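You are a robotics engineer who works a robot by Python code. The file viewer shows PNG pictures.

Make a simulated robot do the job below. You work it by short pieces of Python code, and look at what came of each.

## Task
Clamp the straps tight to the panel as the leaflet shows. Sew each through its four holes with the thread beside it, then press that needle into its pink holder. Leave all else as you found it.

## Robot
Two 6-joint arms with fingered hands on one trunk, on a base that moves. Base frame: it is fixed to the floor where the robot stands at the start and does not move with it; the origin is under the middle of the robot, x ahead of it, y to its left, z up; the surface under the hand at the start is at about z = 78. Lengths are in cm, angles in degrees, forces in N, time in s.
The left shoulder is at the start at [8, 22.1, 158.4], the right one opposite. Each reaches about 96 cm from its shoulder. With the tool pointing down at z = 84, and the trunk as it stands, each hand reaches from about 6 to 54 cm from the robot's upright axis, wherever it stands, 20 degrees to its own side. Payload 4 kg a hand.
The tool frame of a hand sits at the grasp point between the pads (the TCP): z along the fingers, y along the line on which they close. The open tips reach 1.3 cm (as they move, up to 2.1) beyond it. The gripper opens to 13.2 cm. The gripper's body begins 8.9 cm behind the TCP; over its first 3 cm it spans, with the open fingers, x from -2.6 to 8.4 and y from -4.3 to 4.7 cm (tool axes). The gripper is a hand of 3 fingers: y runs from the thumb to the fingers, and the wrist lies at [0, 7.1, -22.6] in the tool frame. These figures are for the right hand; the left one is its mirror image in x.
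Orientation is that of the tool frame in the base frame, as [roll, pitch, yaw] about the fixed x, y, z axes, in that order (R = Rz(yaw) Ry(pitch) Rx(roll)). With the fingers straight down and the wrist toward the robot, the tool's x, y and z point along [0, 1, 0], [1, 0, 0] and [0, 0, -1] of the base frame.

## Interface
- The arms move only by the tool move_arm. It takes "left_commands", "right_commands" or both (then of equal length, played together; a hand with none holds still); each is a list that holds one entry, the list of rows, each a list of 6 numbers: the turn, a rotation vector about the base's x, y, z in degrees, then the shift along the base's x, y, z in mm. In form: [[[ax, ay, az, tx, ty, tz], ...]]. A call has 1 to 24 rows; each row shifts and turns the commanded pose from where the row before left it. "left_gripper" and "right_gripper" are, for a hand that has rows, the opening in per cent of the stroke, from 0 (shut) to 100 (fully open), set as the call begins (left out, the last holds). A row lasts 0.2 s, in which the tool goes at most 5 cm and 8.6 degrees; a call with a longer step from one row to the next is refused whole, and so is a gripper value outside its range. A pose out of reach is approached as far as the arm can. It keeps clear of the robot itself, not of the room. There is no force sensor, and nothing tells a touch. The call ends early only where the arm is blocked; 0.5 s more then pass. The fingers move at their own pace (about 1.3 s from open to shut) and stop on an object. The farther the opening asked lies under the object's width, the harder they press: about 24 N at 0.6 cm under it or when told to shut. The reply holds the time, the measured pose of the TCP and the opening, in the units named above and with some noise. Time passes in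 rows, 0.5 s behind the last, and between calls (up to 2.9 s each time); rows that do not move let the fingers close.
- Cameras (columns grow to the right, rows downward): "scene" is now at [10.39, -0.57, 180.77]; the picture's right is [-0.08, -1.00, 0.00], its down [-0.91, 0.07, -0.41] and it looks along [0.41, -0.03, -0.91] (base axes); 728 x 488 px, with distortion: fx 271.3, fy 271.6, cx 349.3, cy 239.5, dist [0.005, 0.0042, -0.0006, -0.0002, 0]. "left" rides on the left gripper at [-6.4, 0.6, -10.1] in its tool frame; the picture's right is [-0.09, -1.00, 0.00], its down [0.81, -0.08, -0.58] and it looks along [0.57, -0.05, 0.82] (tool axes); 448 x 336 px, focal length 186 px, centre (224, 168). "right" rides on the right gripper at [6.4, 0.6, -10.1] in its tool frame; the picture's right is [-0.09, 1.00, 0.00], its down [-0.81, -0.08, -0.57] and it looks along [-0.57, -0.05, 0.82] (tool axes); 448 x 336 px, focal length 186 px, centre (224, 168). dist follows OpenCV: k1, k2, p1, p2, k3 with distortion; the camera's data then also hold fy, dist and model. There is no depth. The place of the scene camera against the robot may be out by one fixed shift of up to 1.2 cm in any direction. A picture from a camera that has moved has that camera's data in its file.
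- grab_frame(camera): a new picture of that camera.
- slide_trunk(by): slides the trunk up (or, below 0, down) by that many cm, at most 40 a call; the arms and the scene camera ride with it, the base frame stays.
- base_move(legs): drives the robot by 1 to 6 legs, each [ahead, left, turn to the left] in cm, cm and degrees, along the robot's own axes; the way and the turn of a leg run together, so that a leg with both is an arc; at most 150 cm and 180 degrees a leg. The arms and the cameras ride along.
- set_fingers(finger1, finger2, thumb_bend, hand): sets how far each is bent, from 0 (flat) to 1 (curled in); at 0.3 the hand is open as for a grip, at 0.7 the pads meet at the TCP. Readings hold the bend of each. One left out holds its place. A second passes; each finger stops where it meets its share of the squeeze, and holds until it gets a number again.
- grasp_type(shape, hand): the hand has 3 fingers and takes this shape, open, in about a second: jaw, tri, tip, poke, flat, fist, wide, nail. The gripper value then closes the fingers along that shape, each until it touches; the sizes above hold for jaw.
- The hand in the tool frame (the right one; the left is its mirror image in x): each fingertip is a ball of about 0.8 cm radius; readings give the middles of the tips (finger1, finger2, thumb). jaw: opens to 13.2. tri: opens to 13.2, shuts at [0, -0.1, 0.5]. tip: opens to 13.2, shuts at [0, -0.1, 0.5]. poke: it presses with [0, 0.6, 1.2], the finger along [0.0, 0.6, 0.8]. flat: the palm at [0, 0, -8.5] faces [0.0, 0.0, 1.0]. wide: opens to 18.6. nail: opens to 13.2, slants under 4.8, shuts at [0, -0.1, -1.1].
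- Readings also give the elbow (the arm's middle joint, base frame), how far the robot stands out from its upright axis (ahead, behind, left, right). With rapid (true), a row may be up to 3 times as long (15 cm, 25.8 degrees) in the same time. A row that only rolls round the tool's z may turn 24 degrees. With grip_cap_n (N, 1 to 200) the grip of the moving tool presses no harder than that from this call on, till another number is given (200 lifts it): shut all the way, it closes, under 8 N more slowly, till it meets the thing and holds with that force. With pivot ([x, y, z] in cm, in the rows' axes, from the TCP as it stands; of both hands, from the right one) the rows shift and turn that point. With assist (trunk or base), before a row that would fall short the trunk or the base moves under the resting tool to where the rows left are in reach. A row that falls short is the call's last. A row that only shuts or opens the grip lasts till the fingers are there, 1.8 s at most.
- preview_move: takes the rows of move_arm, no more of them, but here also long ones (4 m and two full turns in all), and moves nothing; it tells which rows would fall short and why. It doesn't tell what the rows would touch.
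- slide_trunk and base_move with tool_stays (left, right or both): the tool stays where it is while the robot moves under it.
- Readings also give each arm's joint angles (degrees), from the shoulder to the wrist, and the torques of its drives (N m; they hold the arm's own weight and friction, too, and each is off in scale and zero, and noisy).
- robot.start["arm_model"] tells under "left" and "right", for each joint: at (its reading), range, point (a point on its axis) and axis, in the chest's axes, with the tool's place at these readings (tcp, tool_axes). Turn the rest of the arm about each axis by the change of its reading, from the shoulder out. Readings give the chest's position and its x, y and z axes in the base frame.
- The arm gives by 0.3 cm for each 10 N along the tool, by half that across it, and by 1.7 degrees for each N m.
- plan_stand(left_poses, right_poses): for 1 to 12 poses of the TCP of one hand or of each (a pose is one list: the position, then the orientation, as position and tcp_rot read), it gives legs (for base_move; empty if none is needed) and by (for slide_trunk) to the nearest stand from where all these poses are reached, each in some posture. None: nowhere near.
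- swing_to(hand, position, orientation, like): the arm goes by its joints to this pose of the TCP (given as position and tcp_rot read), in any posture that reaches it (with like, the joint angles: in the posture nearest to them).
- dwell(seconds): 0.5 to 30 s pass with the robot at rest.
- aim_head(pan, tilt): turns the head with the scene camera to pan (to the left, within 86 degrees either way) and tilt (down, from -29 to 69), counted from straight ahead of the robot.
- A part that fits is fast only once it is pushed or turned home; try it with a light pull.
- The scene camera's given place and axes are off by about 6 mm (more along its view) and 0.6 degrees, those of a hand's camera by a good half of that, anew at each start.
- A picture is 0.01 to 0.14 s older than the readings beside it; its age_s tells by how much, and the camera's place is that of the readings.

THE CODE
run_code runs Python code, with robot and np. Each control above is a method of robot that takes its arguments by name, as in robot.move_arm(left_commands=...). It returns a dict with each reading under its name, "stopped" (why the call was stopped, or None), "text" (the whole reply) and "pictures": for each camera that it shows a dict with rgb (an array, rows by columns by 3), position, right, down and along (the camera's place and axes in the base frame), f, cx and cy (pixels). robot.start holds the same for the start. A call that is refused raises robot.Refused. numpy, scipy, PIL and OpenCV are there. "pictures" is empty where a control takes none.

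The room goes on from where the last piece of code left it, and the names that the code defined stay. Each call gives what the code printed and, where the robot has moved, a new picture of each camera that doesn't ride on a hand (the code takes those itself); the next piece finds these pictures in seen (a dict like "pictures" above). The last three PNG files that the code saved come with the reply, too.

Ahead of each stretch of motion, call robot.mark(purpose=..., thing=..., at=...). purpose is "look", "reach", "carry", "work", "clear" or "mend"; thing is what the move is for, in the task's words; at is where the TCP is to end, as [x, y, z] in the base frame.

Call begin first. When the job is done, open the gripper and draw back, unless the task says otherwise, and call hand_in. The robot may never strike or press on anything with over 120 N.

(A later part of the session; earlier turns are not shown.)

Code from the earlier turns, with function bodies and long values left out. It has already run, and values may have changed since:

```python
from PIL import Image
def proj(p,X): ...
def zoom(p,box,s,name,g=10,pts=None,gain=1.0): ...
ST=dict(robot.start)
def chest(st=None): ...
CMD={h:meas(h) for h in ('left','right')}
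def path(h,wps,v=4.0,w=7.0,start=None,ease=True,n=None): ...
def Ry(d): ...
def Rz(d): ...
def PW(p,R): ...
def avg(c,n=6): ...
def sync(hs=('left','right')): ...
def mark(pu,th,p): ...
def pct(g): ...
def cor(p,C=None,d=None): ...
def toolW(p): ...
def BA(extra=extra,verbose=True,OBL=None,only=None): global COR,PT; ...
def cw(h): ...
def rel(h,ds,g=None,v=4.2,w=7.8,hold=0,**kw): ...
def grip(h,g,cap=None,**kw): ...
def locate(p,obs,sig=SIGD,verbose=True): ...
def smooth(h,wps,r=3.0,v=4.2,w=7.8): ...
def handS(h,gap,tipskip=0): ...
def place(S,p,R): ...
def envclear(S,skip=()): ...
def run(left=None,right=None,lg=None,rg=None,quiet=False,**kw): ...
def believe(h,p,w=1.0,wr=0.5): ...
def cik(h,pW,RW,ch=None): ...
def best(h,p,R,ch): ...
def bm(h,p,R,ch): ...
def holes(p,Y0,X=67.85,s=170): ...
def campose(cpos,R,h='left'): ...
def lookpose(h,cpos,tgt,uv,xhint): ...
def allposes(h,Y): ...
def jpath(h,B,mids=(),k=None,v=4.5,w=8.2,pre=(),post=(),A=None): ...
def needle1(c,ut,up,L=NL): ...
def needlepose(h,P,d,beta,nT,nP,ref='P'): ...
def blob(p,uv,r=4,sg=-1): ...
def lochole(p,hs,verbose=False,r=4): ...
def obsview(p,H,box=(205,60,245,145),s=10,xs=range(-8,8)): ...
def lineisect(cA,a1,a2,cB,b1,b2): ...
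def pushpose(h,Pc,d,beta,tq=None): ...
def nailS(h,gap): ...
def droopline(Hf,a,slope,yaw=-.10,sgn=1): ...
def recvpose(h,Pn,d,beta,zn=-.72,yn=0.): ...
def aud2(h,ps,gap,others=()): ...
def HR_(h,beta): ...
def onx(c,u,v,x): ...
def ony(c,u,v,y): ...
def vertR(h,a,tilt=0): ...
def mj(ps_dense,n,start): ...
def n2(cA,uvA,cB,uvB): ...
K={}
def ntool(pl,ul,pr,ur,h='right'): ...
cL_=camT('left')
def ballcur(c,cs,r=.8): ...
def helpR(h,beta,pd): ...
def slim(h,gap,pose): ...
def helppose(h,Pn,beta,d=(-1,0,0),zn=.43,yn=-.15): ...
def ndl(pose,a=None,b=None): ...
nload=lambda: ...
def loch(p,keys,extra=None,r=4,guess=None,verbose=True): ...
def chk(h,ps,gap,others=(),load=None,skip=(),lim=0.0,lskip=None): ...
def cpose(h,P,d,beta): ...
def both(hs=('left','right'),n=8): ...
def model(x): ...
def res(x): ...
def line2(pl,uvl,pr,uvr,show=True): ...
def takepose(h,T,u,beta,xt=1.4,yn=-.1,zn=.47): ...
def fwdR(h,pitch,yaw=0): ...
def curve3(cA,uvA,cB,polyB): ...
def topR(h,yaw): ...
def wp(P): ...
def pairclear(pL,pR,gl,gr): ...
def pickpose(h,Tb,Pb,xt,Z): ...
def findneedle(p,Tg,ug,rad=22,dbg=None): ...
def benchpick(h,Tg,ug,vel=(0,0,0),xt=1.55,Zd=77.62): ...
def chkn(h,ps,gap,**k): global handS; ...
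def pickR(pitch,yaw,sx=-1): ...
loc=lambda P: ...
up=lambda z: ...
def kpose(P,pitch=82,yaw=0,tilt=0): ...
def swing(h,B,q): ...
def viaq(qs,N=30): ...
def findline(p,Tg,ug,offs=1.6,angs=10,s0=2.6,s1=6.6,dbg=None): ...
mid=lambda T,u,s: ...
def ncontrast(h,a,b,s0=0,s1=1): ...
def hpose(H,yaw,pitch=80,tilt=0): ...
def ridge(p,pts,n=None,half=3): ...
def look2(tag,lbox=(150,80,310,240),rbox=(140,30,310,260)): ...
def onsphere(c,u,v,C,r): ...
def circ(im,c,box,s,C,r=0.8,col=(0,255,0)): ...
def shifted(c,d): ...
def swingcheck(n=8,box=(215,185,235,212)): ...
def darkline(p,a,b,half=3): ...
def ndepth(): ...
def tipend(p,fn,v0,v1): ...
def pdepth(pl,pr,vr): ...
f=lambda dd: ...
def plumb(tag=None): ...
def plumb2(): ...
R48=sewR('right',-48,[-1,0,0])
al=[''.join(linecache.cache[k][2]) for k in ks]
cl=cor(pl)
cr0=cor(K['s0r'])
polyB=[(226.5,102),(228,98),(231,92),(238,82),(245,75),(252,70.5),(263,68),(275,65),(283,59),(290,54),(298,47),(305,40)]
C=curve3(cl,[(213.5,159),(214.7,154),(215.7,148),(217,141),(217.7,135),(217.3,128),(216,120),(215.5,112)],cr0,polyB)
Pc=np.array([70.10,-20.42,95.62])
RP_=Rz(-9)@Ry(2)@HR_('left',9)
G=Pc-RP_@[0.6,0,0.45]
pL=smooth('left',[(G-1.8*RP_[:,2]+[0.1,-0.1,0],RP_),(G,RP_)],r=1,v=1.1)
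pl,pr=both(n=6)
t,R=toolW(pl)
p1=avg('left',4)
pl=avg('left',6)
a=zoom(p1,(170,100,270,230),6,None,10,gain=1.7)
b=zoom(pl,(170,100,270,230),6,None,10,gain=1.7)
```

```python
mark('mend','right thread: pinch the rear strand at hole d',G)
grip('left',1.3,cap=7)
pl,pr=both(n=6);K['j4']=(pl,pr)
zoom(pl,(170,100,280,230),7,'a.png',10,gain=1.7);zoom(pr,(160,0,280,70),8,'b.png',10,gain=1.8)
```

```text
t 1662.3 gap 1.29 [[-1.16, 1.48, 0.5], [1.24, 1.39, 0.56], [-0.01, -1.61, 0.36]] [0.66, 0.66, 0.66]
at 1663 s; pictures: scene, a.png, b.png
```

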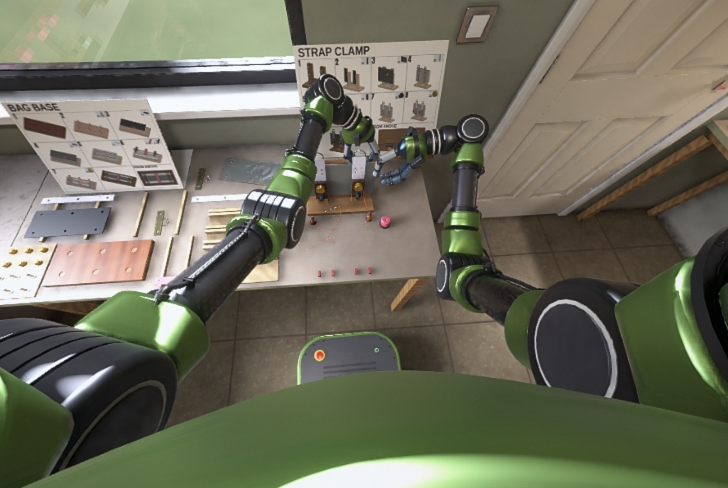

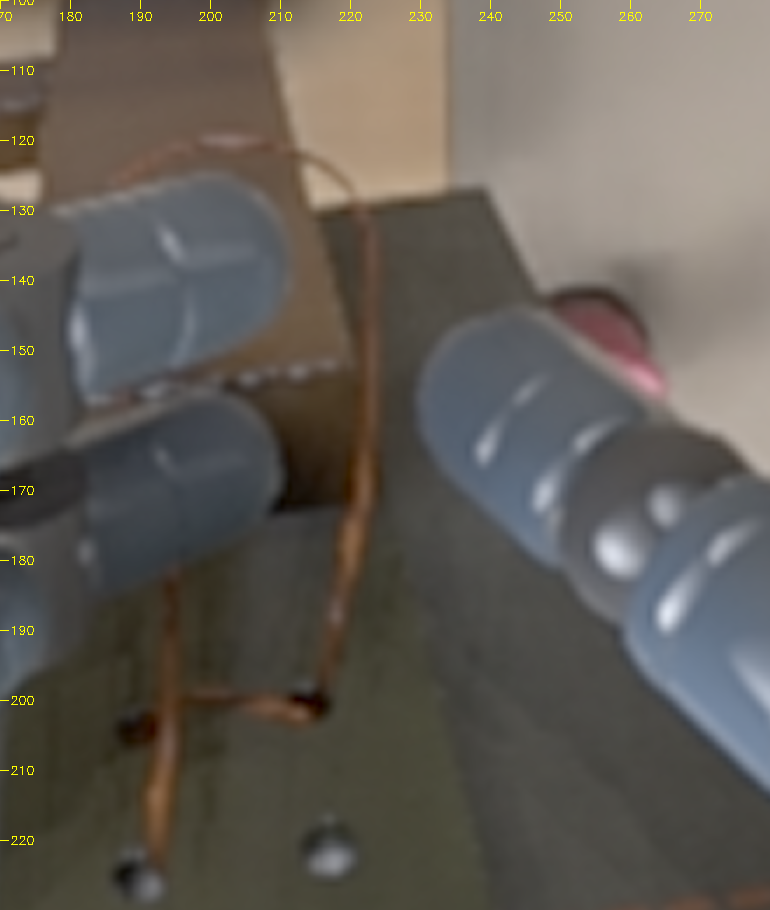

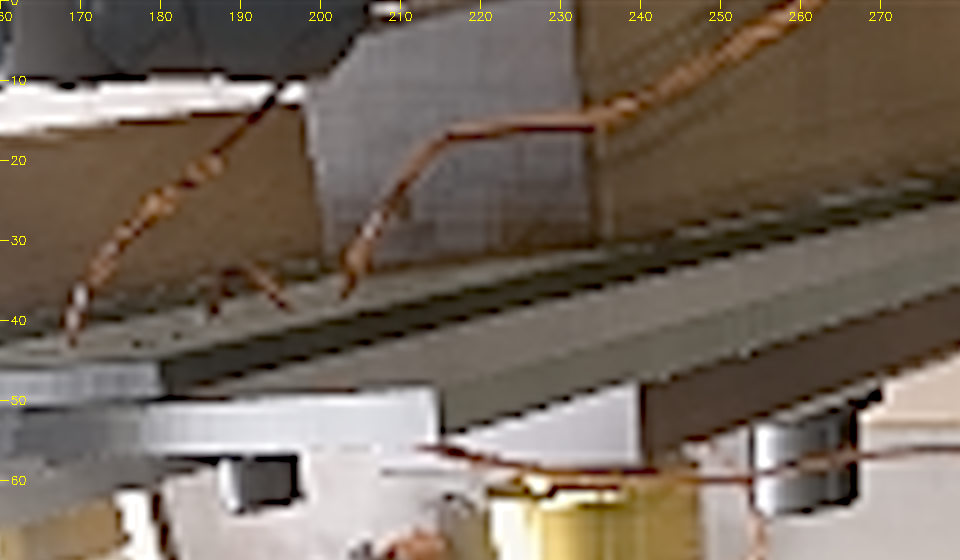

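```python
o=loch(pl,['bRb','bRd'],guess=[(217,221.5),(214,200.5)],r=3,extra={'RpB_R':(220,152),'bRc':(189.5,204),'RpF_R':(222.5,172.5)})
cl=cor(pl);print(toolW(pl)[0])
pr['d']=np.zeros(6);locate(pr,{'RpF_R':(234.3,30.5),'RpF_L':(200.3,33.7)})
cr=cor(pr)
polyB=[(203,37),(204.5,32),(208,26),(212,20.5),(216,17),(224,16),(234,15.8),(240,12.5),(250,7),(260,1)]
C=curve3(cl,[(217,197),(218,190),(219.5,181),(221,173),(222.3,165),(222.7,155),(222.7,145),(222.5,135)],cr,polyB)
print(proj(cr,np.array([PT['bRd'],PT['bRa'],PT['RpF_R'],[69.7,-20.72,94.22]])))
```

```text
locate [ 0.07  0.1   0.02 -0.08 -0.04 -0.08] res px [ 0.3  0.3 -2.1  0.2  1.2  0.3 -0.7 -0.2  0.2 -1. ]
[ 72.2  -20.26  97.15]
locate [-0.07 -0.1  -0.11 -0.15  0.1   0.05] res px [-0.1 -0.4  0.8  0.6]
[ 68.64 -19.83  97.08] 1.6
[ 69.03 -19.99  96.73] 0.1
[ 69.48 -20.2   96.23] 0.1
[ 69.71 -20.43  95.57] 0.1
[ 69.64 -20.7   94.46] 0.0
[ 69.82 -20.93  93.24] 0.2
[ 70.09 -21.13  91.98] 0.2
[ 70.47 -21.32  90.74] 4.8
[[194.77  37.67]
 [161.32  43.35]
 [234.16  30.08]
 [232.95  14.54]]
at 1663 s; pictures: none, as the robot has not moved
```

```python
pr['d']=np.zeros(6);locate(pr,{'RpF_R':(234.3,30.5),'RpF_L':(200.3,33.7),'bRd':(199,38.3),'bRa':(166,43.5)})
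cr=cor(pr)
Ca=curve3(cl,[(193,222),(192.5,215),(193.5,205),(194,195),(194.3,183)],cr,[(169,43),(170,37),(174,31),(180,25.5),(186,20.5),(194,11.5),(203,3)])
cl1=cor(K['j1'][0])
Cb=curve3(cl1,[(197,153),(193,122),(189,116),(184,109),(181,103)],cr0,[(187,108),(190,100),(200,86),(215,68),(228,56),(245,44.5),(270,39),(295,35),(304,36)])
for P,RR in [((80,-26,103),Ry(-20)@HR_('left',15)),((81,-26.5,103),Ry(-30)@HR_('left',15)),((79.5,-27,103),HR_('left',15)),((73.2,-31.5,115),HR_('left',15))]:
    b=best('left',np.array(P,float),RR,chest());print(P,b if b is None else (np.round(b[0],1),np.round(b[1],0)),envclear(slim('left',0,(np.array(P,float),RR))),envclear(place(handS('left',0),np.array(P,float),RR)))
print([s[:700] for s in al if '119.5' in s][-2:])
```

```text
locate [-0.02 -0.05  0.1  -0.1   0.05  0.03] res px [ 2.2 -0.1  3.1  0.9 -1.4 -0.3 -1.6  0.1]
[ 68.71 -17.95  99.08] 0.8
[ 69.08 -17.98  98.79] 0.2
[ 69.45 -18.12  98.24] 0.2
[ 69.71 -18.21  97.56] 0.2
[ 70.09 -18.32  96.73] 0.2
[ 69.84 -18.23  97.74] 0.1
[ 70.98 -18.34  94.48] 0.1
[ 71.09 -18.12  93.41] 0.3
[ 71.14 -17.82  91.83] 0.2
[ 71.03 -17.69  89.87] 0.3
Traceback (most recent call last):
  File "code611", line 7, in <module>
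    b=best('left',np.array(P,float),RR,chest());print(P,b if b is None else (np.round(b[0],1),np.round(b[1],0)),envclear(slim('left',0,(np.array(P,float),RR))),envclear(place(handS('left',0),np.array(P,float),RR)))
                                                                             ~~~~~~~~^^^^^^^^
numpy._core._exceptions._UFuncNoLoopError: ufunc 'multiply' did not contain a loop with signature matching types (dtype('<U1'), dtype('float64')) -> None
at 1663 s; pictures: none, as the robot has not moved
```

```python
for P,RR in [((80,-26,103),Ry(-20)@HR_('left',15)),((81,-26.5,103),Ry(-30)@HR_('left',15)),((79.5,-27,103),HR_('left',15)),((73.2,-31.5,115),HR_('left',15))]:
    b=best('left',np.array(P,float),RR,chest());print(P,b,envclear(slim('left',0,(np.array(P,float),RR))),envclear(place(handS('left',0),np.array(P,float),RR)))
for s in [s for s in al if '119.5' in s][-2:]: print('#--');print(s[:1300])
```

```text
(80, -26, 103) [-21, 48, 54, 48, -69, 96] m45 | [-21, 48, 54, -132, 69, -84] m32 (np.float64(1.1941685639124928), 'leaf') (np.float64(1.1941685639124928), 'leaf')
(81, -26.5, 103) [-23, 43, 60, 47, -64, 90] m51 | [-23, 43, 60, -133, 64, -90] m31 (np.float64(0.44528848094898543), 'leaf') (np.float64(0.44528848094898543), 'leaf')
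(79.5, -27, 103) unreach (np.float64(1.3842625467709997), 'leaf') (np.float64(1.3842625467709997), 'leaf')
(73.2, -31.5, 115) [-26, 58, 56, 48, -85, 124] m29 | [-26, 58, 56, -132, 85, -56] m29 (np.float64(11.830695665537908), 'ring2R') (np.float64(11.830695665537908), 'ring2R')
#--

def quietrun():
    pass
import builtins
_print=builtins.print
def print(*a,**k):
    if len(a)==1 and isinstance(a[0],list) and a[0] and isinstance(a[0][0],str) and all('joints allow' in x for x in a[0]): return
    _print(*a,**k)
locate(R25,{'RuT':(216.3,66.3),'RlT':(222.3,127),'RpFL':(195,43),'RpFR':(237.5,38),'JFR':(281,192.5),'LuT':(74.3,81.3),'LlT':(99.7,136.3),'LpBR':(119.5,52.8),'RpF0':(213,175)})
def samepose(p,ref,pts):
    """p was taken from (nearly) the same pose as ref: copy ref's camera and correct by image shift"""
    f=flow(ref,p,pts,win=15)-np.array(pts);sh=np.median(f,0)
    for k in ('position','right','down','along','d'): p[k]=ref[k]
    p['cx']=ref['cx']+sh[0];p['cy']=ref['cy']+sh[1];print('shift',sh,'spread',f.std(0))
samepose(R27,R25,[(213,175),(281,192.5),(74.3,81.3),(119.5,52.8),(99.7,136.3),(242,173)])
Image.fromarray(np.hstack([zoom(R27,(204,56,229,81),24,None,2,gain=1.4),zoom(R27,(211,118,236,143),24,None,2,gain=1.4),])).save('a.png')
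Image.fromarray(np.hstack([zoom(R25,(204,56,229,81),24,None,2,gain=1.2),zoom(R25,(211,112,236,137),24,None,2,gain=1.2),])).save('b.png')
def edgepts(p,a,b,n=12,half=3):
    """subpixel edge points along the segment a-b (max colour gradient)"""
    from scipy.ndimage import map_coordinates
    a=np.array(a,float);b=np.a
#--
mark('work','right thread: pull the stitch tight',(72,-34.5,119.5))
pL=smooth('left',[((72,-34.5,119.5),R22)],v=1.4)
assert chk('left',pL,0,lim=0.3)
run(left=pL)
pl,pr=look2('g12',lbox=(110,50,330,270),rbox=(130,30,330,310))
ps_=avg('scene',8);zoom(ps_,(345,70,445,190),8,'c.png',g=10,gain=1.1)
at 1663 s; pictures: none, as the robot has not moved
```

```python
believe('left',pl)
RH=Ry(3)@HR_('left',7);G=np.array([70.86,-18.45,95.92])
print([(G+RH@t).round(2) for t in ([1.2,1.57,.5],[1.2,.4,.5],[0,-1.57,.4],[0,-.5,.4])])
pL=smooth('left',[((72.0,-18.6,97.1),RH),(G,RH)],r=0.8,v=0.9)
print([round(envclear(slim('left',1.5,wp(x)))[0],2) for x in pL])
assert chk('left',pL,1.5,lim=-0.3)
mark('mend','right thread: hook the rear loop',G)
run(left=pL+[pL[-1]],lg=pct(1.5))
pl,pr=both(n=4);K['j5']=(pl,pr)
zoom(pl,(170,100,280,230),7,'a.png',10,gain=1.7);zoom(pr,(140,0,280,70),7,'b.png',10,gain=1.8)
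```

```text
[array([ 69.63, -16.95,  95.3 ]), array([ 69.63, -18.11,  95.44]), array([ 70.85, -20.06,  95.71]), array([ 70.84, -19.  ,  95.58])]
[np.float64(1.3), np.float64(1.27), np.float64(0.88), np.float64(0.34), np.float64(0.08)]
left 5 rows env (np.float64(0.08), 'stripR', array([ 70.9, -18.4,  95.9])) other 9.0 load (9, '') margin 27 err 0.01
t 1663.9
left W [ 70.81 -18.48  95.96] err [-0.05 -0.03  0.04] rot err [-0.02 -0.1   0.21] gap 1.48 q [-18.1  40.2  61.1  45.1 -86.8 112. ]
at 1664 s; pictures: scene, a.png, b.png
```

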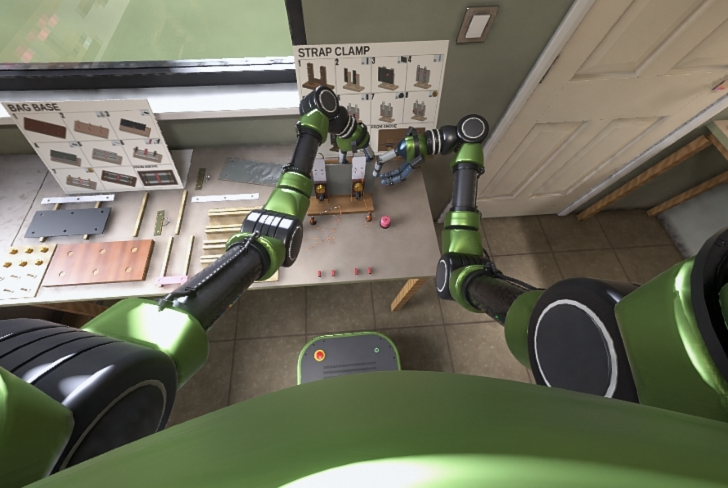

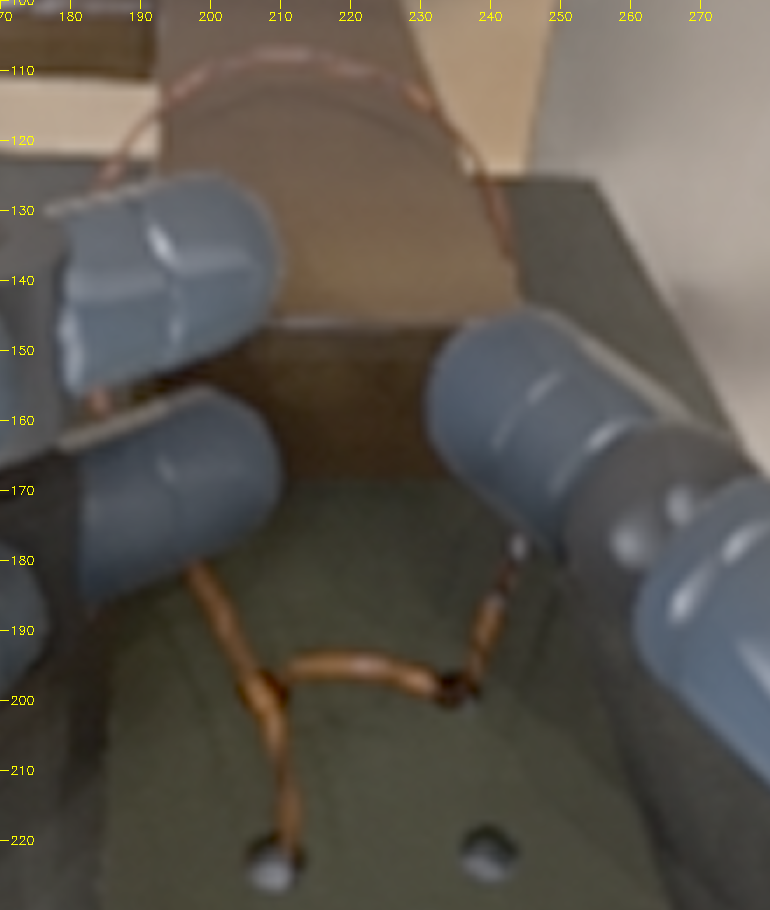

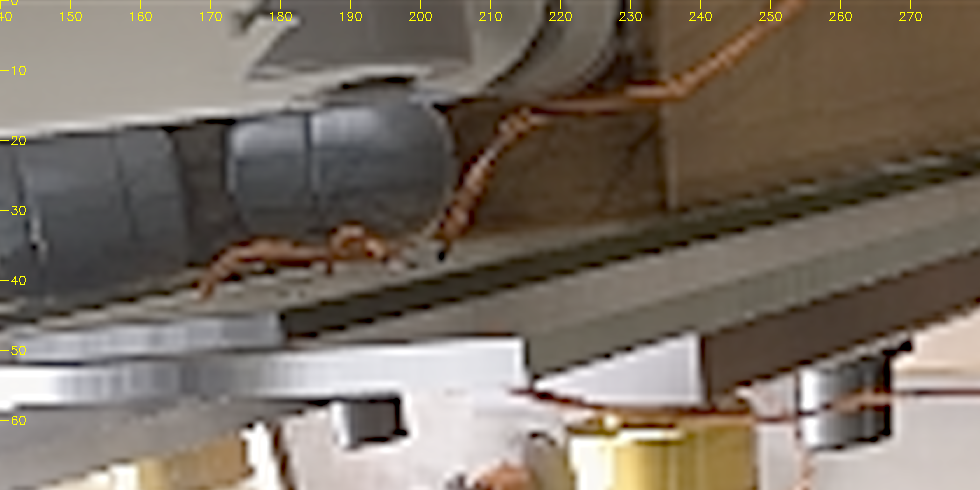

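```python
def sameas(p,ref):
    q=dict(ref);q['rgb']=p['rgb'];return cor(q)
pr['d']=np.zeros(6);locate(pr,{'RpF_R':(235.5,30.3),'bRd':(199,38.3),'bRa':(166,43.5)});cr=cor(pr)
print([ony(cr,*uv,y).round(2) for uv,y in (((214,16.5),-20.2),((222,14.3),-20.4),((230,13.6),-20.6),((237,12.8),-20.75))])
Pc=np.array([69.95,-20.42,95.5]);RP_=Ry(12)@Rz(-24)@HR_('left',6)
G=Pc-RP_@[0.6,0,0.45];print(G,envclear(slim('left',1.2,(G,RP_))),envclear(slim('left',0,(G,RP_))))
print([(G+RP_@t).round(2) for t in ([1.2,1.42,.5],[1.2,.4,.5],[0,-1.42,.4],[0,-.5,.4],[-1.2,1.42,.5])])
G1=G+[0.75,-0.2,0.25]
pL=smooth('left',[((71.9,-18.6,96.5),Ry(6)@Rz(-6)@HR_('left',7)),((71.9,-20.6,96.3),RP_),(G1,RP_)],r=0.8,v=0.9)
print([round(envclear(slim('left',1.3,wp(x)))[0],2) for x in pL],pairclear(pL,[CMD['right']],1.3,1.4))
assert chk('left',pL,1.3,lim=-0.3)
mark('mend','right thread: pinch the rear strand at hole d',G)
run(left=pL+[pL[-1]],lg=pct(1.3))
pl,pr=both(n=5);K['j6']=(pl,pr)
zoom(pl,(170,100,280,230),7,'a.png',10,gain=1.7);zoom(pr,(140,0,280,70),7,'b.png',10,gain=1.8)
```

```text
locate [-0.01 -0.01  0.12  0.01 -0.01 -0.02] res px [ 1.9  0.3 -0.5 -0.2 -0.7  0.2]
[array([ 69.83, -20.2 ,  96.21]), array([ 69.88, -20.4 ,  95.53]), array([ 69.85, -20.6 ,  94.83]), array([ 69.84, -20.75,  94.15])]
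[ 70.6  -20.62  95.82] (np.float64(0.12043181486432952), 'postR') (np.float64(0.1630276326226976), 'stripR')
[array([ 69.93, -18.89,  95.3 ]), array([ 69.55, -19.82,  95.49]), array([ 69.97, -21.95,  95.7 ]), array([ 70.31, -21.11,  95.53]), array([ 72.08, -19.87,  94.85])]
[np.float64(0.32), np.float64(0.66), np.float64(0.71), np.float64(0.67), np.float64(0.51), np.float64(0.36)] [6.0, 6.5, 6.2, 5.9, 5.4, 5.0]
left 6 rows env (np.float64(0.23), 'postR', array([ 71. , -18.5,  96. ])) other 9.0 load (9, '') margin 3 err 2.70
Traceback (most recent call last):
  File "code614", line 11, in <module>
    assert chk('left',pL,1.3,lim=-0.3)
           ~~~^^^^^^^^^^^^^^^^^^^^^^^^
AssertionError
at 1664 s; pictures: none, as the robot has not moved
```

```python
print([l for l in ST['text'].split('\n') if 'trunk' in l or 'stands' in l])
for yaw in (-15,-24,-32):
  for pit in (4,8,12):
    for be in (6,14,22):
        R_=Ry(pit)@Rz(yaw)@HR_('left',be);Pc=np.array([69.9,-20.42,95.6])
        for it in range(3):
            G_=Pc-R_@[0.6,0,0.45];f=G_+R_@[1.2,.4,.5];Pc[0]+=69.55-f[0]
            Pc[2]+=95.15-min((G_+R_@t)[2] for t in ([1.2,1.3,.5],[1.2,.4,.5]))
        G_=Pc-R_@[0.6,0,0.45];q=cik('left',G_,R_)
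        if q: print(yaw,pit,be,Pc.round(2),[(round(e[0],2),e[1]) for e in (envclear(slim('left',1.0,(G_,R_))),)],best('left',G_,R_,chest())[:36])
```

```text
['trunk travel left (down, up): [-66.3, 17.7]', 'stands out: [75.1, 29.0, 31.0, 37.4]']
-15 4 6 [ 70.03 -20.42  95.32] [(np.float64(-0.03), 'postR')] [-20, 49, 43, 47, -92, 97] m23 | [-2
-15 4 14 [ 70.04 -20.42  95.49] [(np.float64(-0.04), 'postR')] [-17, 49, 41, 55, -92, 94] m23 | [-1
-15 4 22 [ 70.05 -20.42  95.66] [(np.float64(-0.04), 'postR')] [-15, 50, 38, 63, -92, 90] m23 | [-1
-15 8 6 [ 70.04 -20.42  95.3 ] [(np.float64(-0.03), 'postR')] [-19, 55, 33, 49, -91, 96] m24 | [-1
-15 8 14 [ 70.05 -20.42  95.47] [(np.float64(-0.04), 'postR')] [-17, 54, 30, 56, -91, 92] m24 | [-1
-15 8 22 [ 70.06 -20.42  95.64] [(np.float64(-0.04), 'postR')] [-14, 56, 25, 64, -91, 88] m22 | [-1
-24 4 6 [ 69.94 -20.42  95.33] [(np.float64(-0.34), 'panelJ')] [-20, 54, 34, 47, -95, 88] m20 | [-2
-24 4 14 [ 69.95 -20.42  95.51] [(np.float64(-0.04), 'postR')] [-17, 57, 27, 55, -95, 83] m20 | [-1
-32 4 6 [ 69.86 -20.42  95.35] [(np.float64(-0.93), 'panelJ')] [-20, 62, 19, 46, -95, 77] m17 | [-2
at 1664 s; pictures: none, as the robot has not moved
```

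```python
Pc=np.array([69.92,-20.42,95.55]);RP_=Ry(4)@Rz(-25)@HR_('left',13)
G=Pc-RP_@[0.6,0,0.45];print(G,envclear(slim('left',1.1,(G,RP_))),envclear(slim('left',0,(G,RP_))))
G1=G+[0.55,-0.2,0.2]
pL=smooth('left',[((71.7,-18.7,96.5),Ry(2)@Rz(-5)@HR_('left',9)),((71.5,-20.6,96.4),Ry(2)@Rz(-20)@HR_('left',13)),(G1,RP_)],r=0.8,v=0.9)
print([round(envclear(slim('left',1.2,wp(x)))[0],2) for x in pL],pairclear(pL,[CMD['right']],1.3,1.4))
assert chk('left',pL,1.2,lim=-0.3)
mark('mend','right thread: pinch the rear strand at hole d',G)
run(left=pL+[pL[-1]],lg=pct(1.15))
pl,pr=both(n=5);K['j6']=(pl,pr)
zoom(pl,(170,100,280,230),7,'a.png',10,gain=1.7);zoom(pr,(140,0,280,70),7,'b.png',10,gain=1.8)
```

```text
[ 70.54 -20.58  95.95] (np.float64(-0.16020746409035658), 'panelJ') (np.float64(-0.043287117207847725), 'panelJ')
[np.float64(0.34), np.float64(0.58), np.float64(0.51), np.float64(0.36), np.float64(0.2)] [5.8, 6.0, 5.4, 4.8, 4.5]
left 5 rows env (np.float64(0.2), 'postR', array([ 71.1, -20.8,  96.1])) other 9.0 load (9, '') margin 15 err 0.01
t 1665.5
left W [ 71.07 -20.84  95.94] err [-0.01 -0.06 -0.21] rot err [ 0.17 -0.31  0.26] gap 1.06 q [-17.7  56.8  27.4  53.5 -94.7  83.2]
at 1666 s; pictures: scene, a.png, b.png
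```

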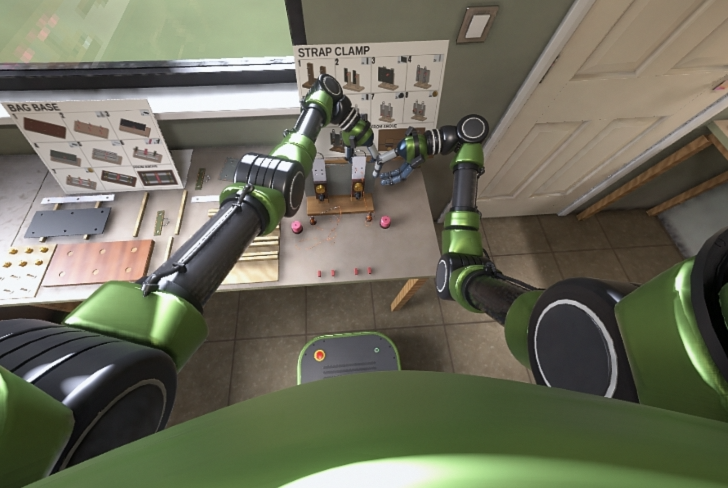

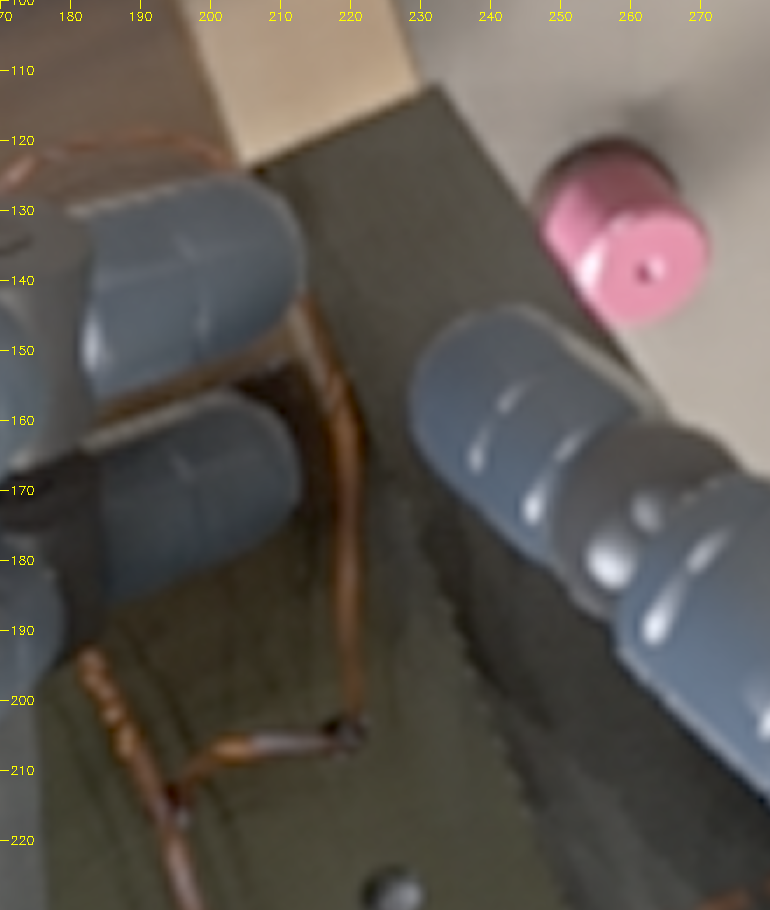

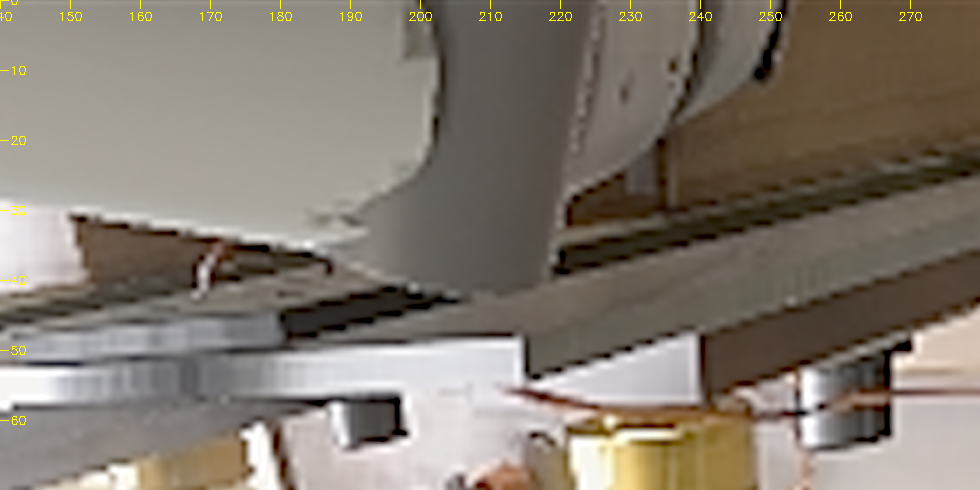

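```python
o=loch(pl,['bRb','bRd'],guess=[(226,227.5),(219.3,204.5)],r=3,extra={'RpB_R':(211.5,152),'bRc':(195,214.5)})
cl=cor(pl);t,R=toolW(pl);print(t,cw('left')[0])
for uv in [(219.7,180),(220,172),(220,165),(219,158),(216,150)]:
    print(uv,[onx(cl,*uv,x).round(2) for x in (69.7,69.95,70.2)])
print(proj(cl,np.array([[69.83,-20.2,96.21],[69.88,-20.4,95.53],[69.85,-20.6,94.83],[69.84,-20.75,94.15]])))
```

```text
locate [ 0.16  0.02  0.1  -0.1  -0.   -0.11] res px [ 0.3  0.2 -0.5  1.   2.8 -2.3 -1.6 -0.1]
[ 71.22 -20.83  96.03] [ 71.09 -20.78  96.15]
(219.7, 180) [array([ 69.7 , -20.27,  96.29]), array([ 69.95, -20.29,  96.54]), array([ 70.2 , -20.32,  96.79])]
(220, 172) [array([ 69.7 , -20.47,  95.54]), array([ 69.95, -20.49,  95.81]), array([ 70.2 , -20.51,  96.08])]
(220, 165) [array([ 69.7 , -20.65,  94.82]), array([ 69.95, -20.67,  95.11]), array([ 70.2 , -20.68,  95.4 ])]
(219, 158) [array([ 69.7 , -20.77,  94.  ]), array([ 69.95, -20.78,  94.31]), array([ 70.2 , -20.8 ,  94.62])]
(216, 150) [array([ 69.7 , -20.78,  92.86]), array([ 69.95, -20.79,  93.2 ]), array([ 70.2 , -20.8 ,  93.55])]
[[217.97 178.46]
 [218.21 170.67]
 [218.73 163.97]
 [218.59 157.99]]
at 1666 s; pictures: none, as the robot has not moved
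```

```python
believe('left',pl)
G=np.array([69.89,-20.56,95.55])-RP_@[0.6,0,0.45]
run(left=path('left',[PW(G,RP_)],v=0.4)+[PW(G,RP_)],quiet=True)
p0=avg('left',3)
grip('left',0,cap=7)
p1=avg('left',3)
mark('mend','right thread: draw the needle back through hole d',cw('left')[0]+[6,0,4])
rel('left',[([1.2,0.1,1.0],[0,-4,4])],v=0.6)
pl,pr=both(n=4);K['j7']=(p0,p1,pl,pr)
Image.fromarray(np.hstack([zoom(p,(180,110,260,230),5.5,None,10,gain=1.8) for p in (p0,p1,pl)])).save('a.png');print(ST['left_fingertips'])
zoom(pr,(140,0,280,70),7,'b.png',10,gain=1.8)
```

```text
t 1671.5 gap 0.01 [[-1.2, 0.01, 0.46], [1.2, 0.38, 0.37], [-0.06, -0.2, 0.31]] [0.73, 0.72, 0.7]
t 1672.9
left W [ 71.32 -20.62  97.04] err [-0.38  0.01  0.1 ] rot err [ 0.12 -0.    0.05] gap 0.01 q [-17.7  49.1  44.7  53.1 -95.2  90.3]
[[-1.21, 0.06, 0.34], [1.19, 0.29, 0.54], [0.06, -0.13, 0.28]]
at 1673 s; pictures: scene, a.png, b.png
```

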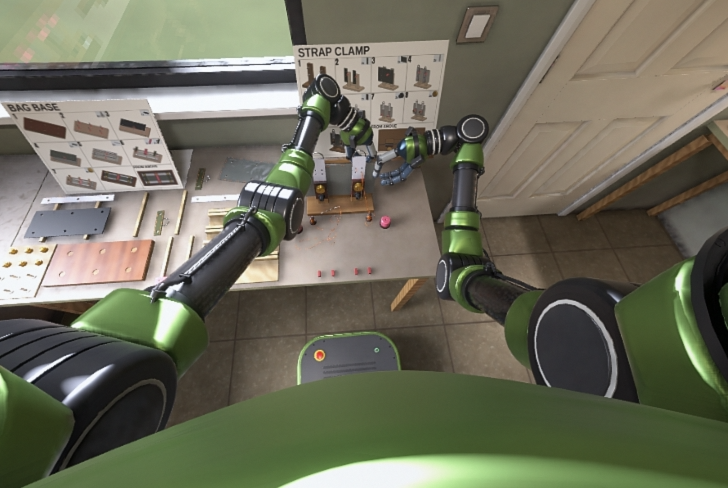

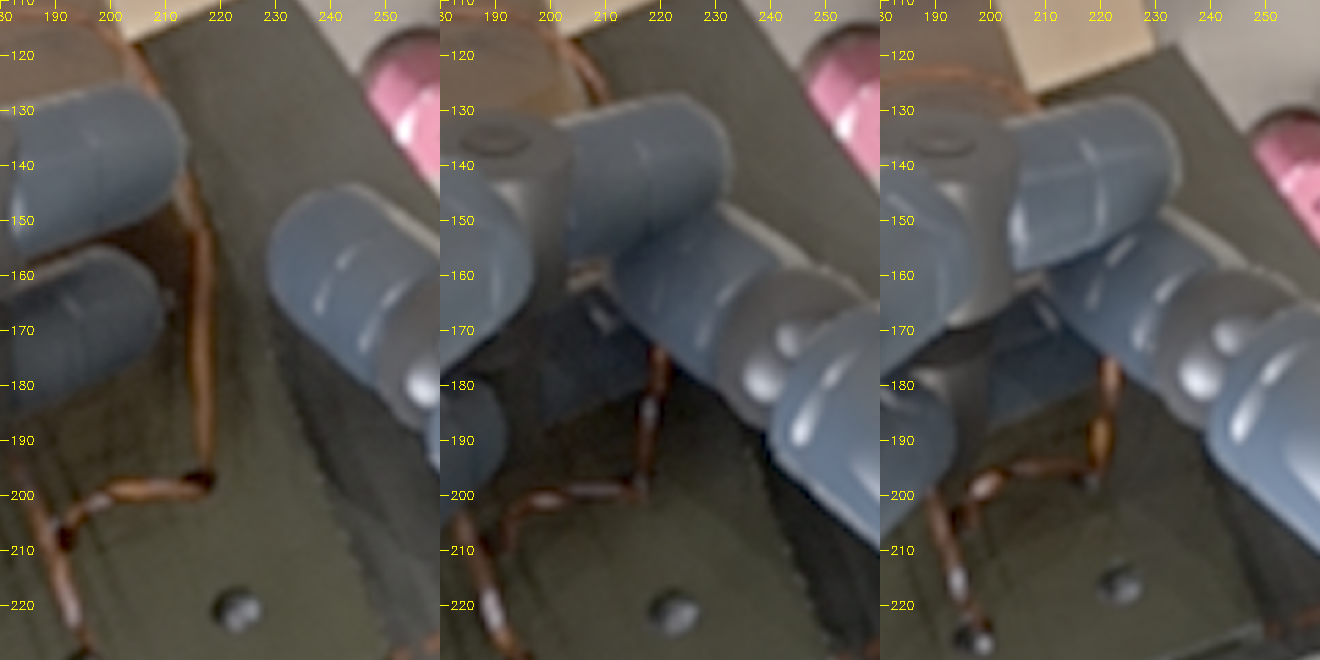

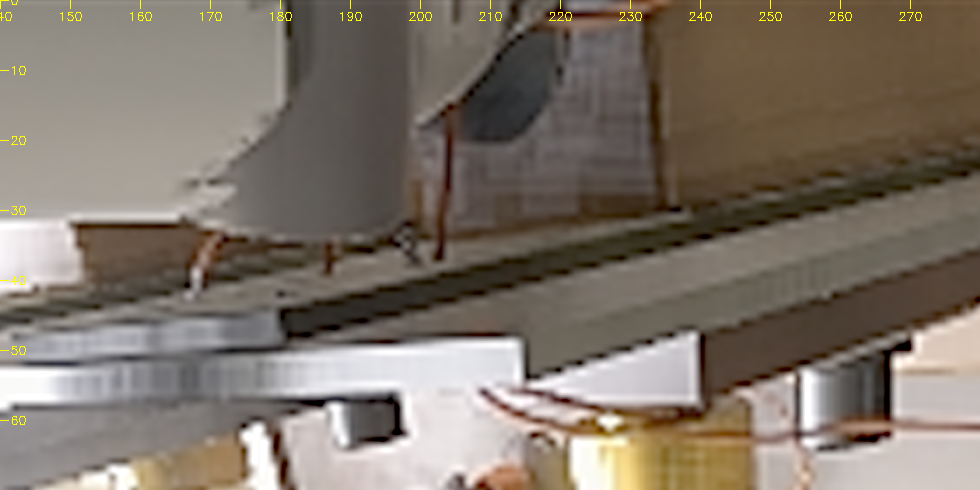

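```python
sync(['left']) if 0 else None
D0=np.array([68.73,-19.55,97.42]);ud=np.array([0.87,-0.30,0.39]);ud/=np.linalg.norm(ud)
def pullpose(L,R): return D0+L*ud-R@[0.6,0,0.45],R
Ra=Ry(-10)@Rz(-12)@HR_('left',14)
pL=smooth('left',[pullpose(5.8,Ra)],v=0.6)
assert chk('left',pL,0,lim=0.1);print(pairclear(pL,[CMD['right']],0,1.4))
run(left=pL)
pl,pr=both(n=4);K['j8']=(pl,pr)
zoom(pl,(170,110,280,240),6,'a.png',10,gain=1.8);zoom(pr,(160,0,300,110),7,'b.png',10,gain=1.6)
```

```text
left 9 rows env (np.float64(1.06), 'ring2R', array([ 71.8, -20.6,  97. ])) other 9.0 load (9, '') margin 21 err 0.00
[5.4, 5.7, 5.9, 6.0, 6.1, 6.3, 6.4, 6.2, 6.2]
t 1678.3
left W [ 73.94 -21.42 100.38] err [-0.36 -0.11  0.16] rot err [ 0.32  0.29 -0.17] gap 0.01 q [-18.3  43.8  60.1  50.5 -88.6  96.4]
at 1679 s; pictures: scene, a.png, b.png
```

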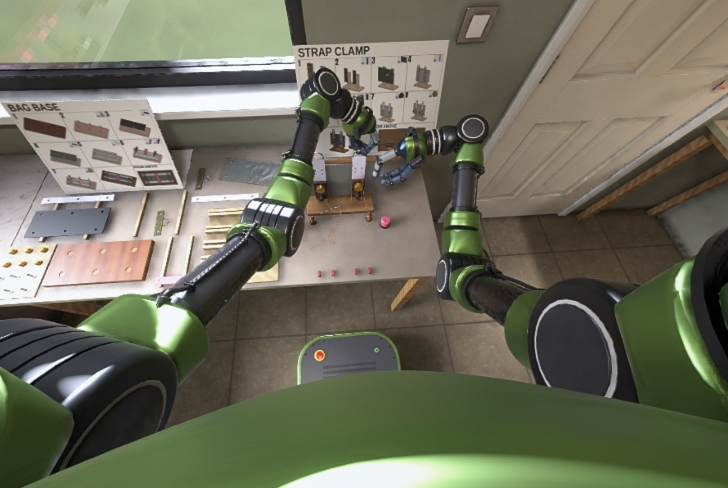

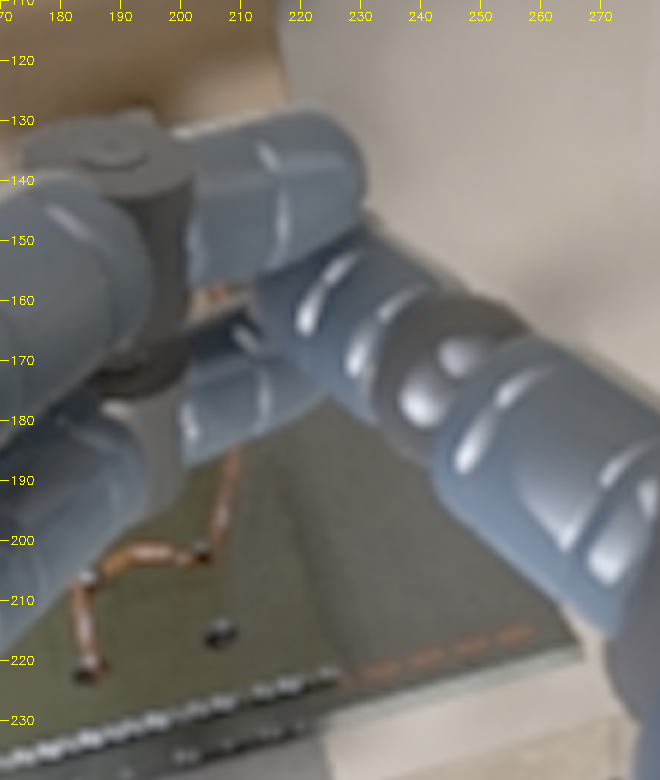

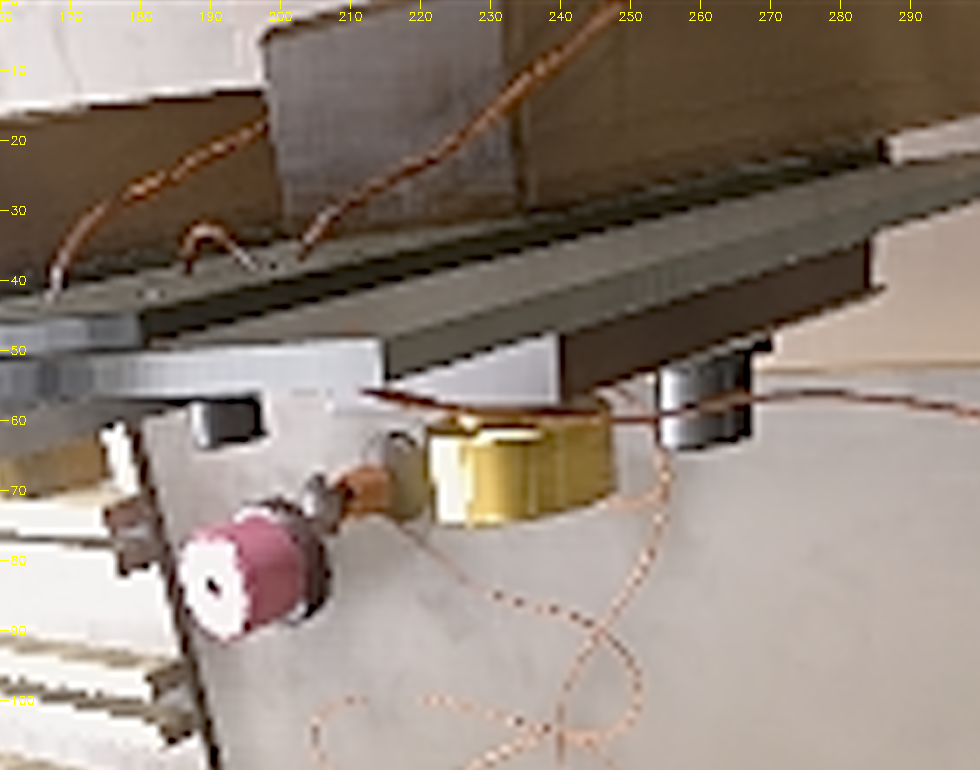

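```python
mark('mend','right thread: pinch the rear strand at hole d',(70.9,-20,96))
grip('left',1.6,cap=7)
pl,pr=both(n=5);K['j9']=(pl,pr)
zoom(pl,(140,110,270,240),7,'a.png',10,gain=1.8);zoom(pr,(160,0,360,110),5.5,'b.png',10,gain=1.6)
ps=avg('scene',8);zoom(ps,(335,150,385,235),12,'c.png',g=10,gain=1.3)
```

```text
t 1679.6 gap 1.61 [[-1.16, 1.61, 0.55], [1.12, 1.45, 0.46], [0.01, -1.67, 0.49]] [0.65, 0.65, 0.65]
at 1681 s; pictures: scene, a.png, b.png, c.png
```

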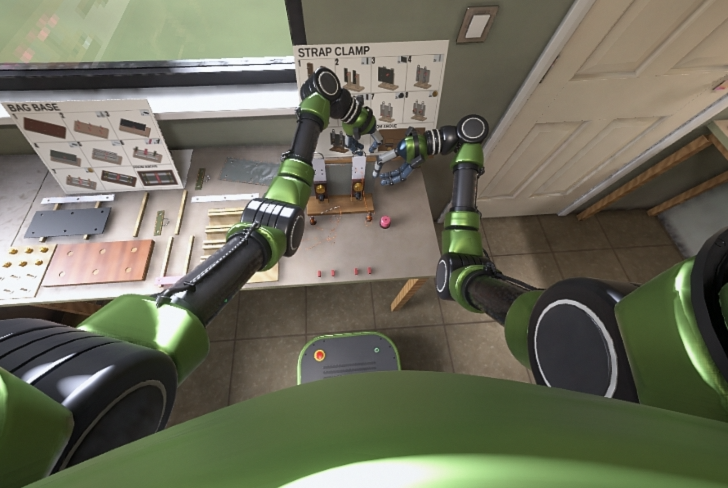

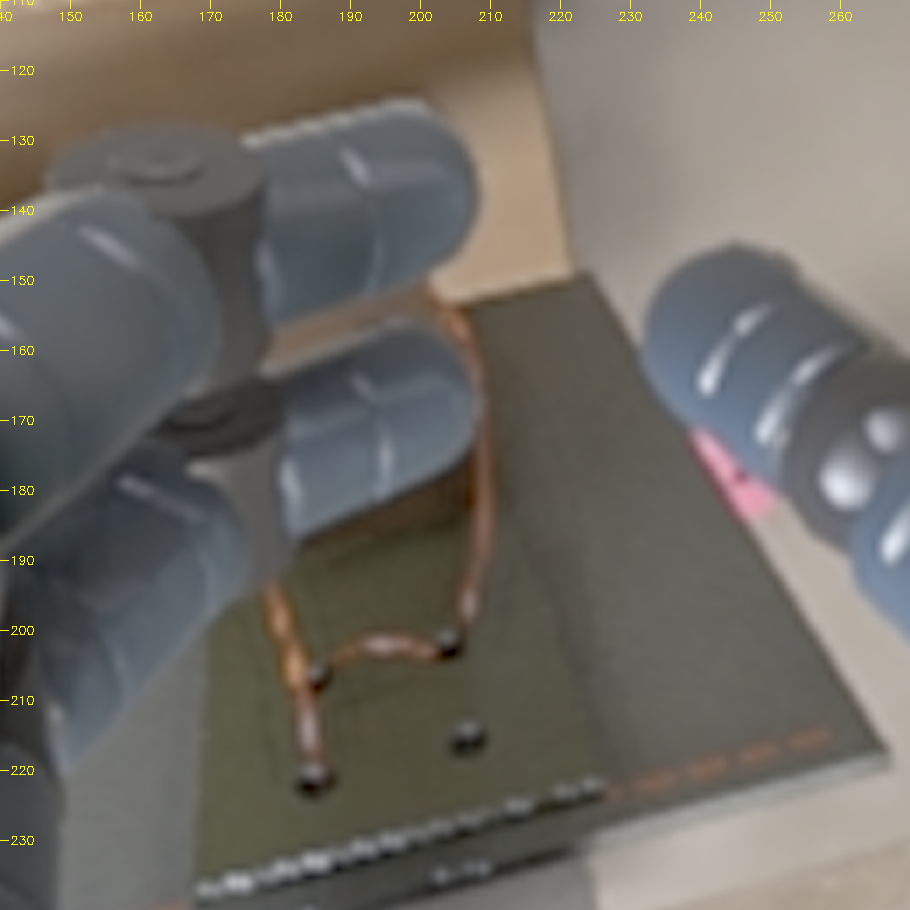

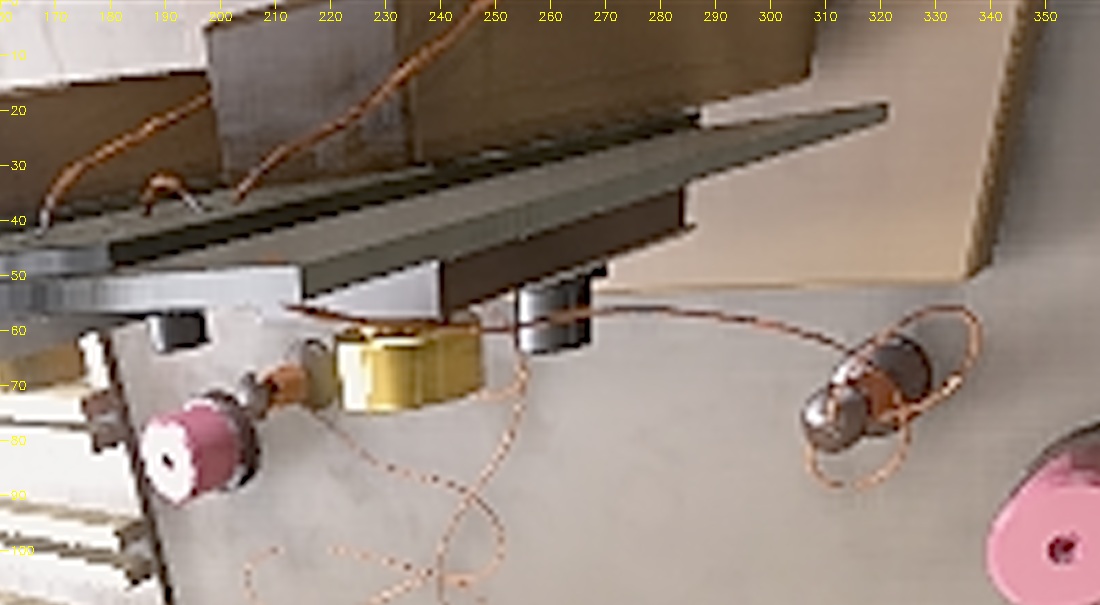

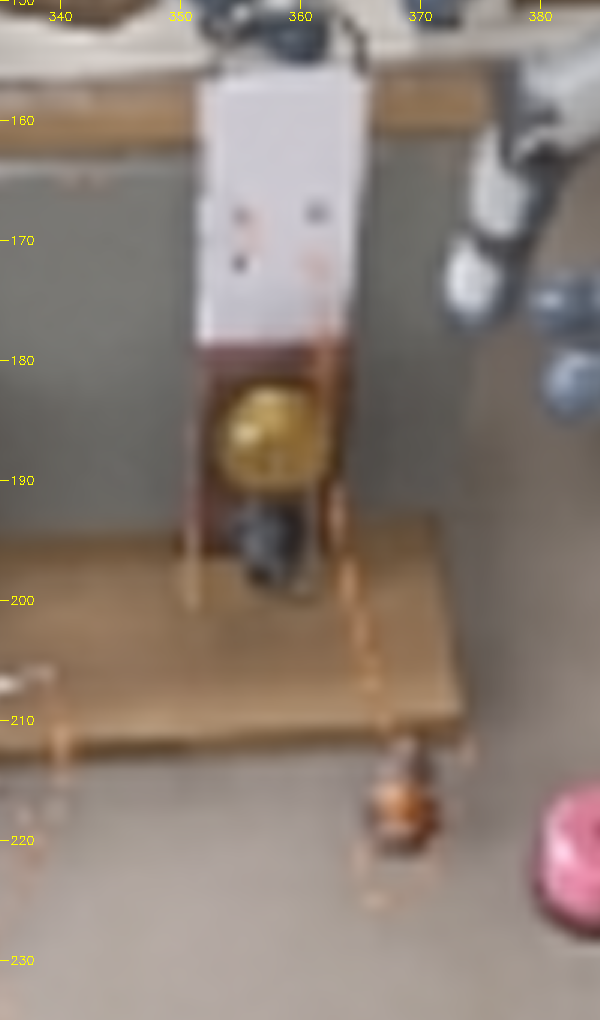

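```python
RA=HR_('left',10)
pL=smooth('left',[((73.4,-18.9,97.0),RA)],v=1.2)
pR=smooth('right',[((66.2,-26.6,100.2),R48)],v=1.3)
assert chk('left',pL,4.5,lim=0.2) and chk('right',pR,1.4,lim=0.1);pc=pairclear(pL,pR,4.5,1.4);print(pc);assert min(pc)>1
mark('mend','right thread: reach the loop behind the post',(73.4,-18.9,97.0))
run(left=pL,right=pR,lg=pct(4.5))
pl,pr=both(n=5);K['k1']=(pl,pr)
zoom(pl,(160,90,290,240),6.5,'a.png',10,gain=1.8);zoom(pr,(130,10,330,130),5.5,'b.png',10,gain=1.7)
```

```text
left 5 rows env (np.float64(1.45), 'postR', array([ 73.4, -18.9,  97. ])) other 9.0 load (9, '') margin 28 err 0.00
right 5 rows env (np.float64(1.36), 'panelJ', array([ 66.2, -26.6, 100.2])) other 9.0 load (9, '') margin 11 err 0.00
[5.4, 6.3, 6.1, 5.6, 5.5]
t 1683.0
left W [ 73.2  -18.88  97.12] err [-0.2   0.02  0.12] rot err [0.08 0.12 0.03] gap 4.54 q [-17.1  42.6  57.9  47.5 -84.4 108.5]
right W [ 66.23 -26.78 100.22] err [ 0.03 -0.18  0.02] rot err [0.03 0.18 0.07] gap 1.36 q [  15.3   25.8   73.1   90.3 -104.5   98.5]
at 1683 s; pictures: scene, a.png, b.png
```

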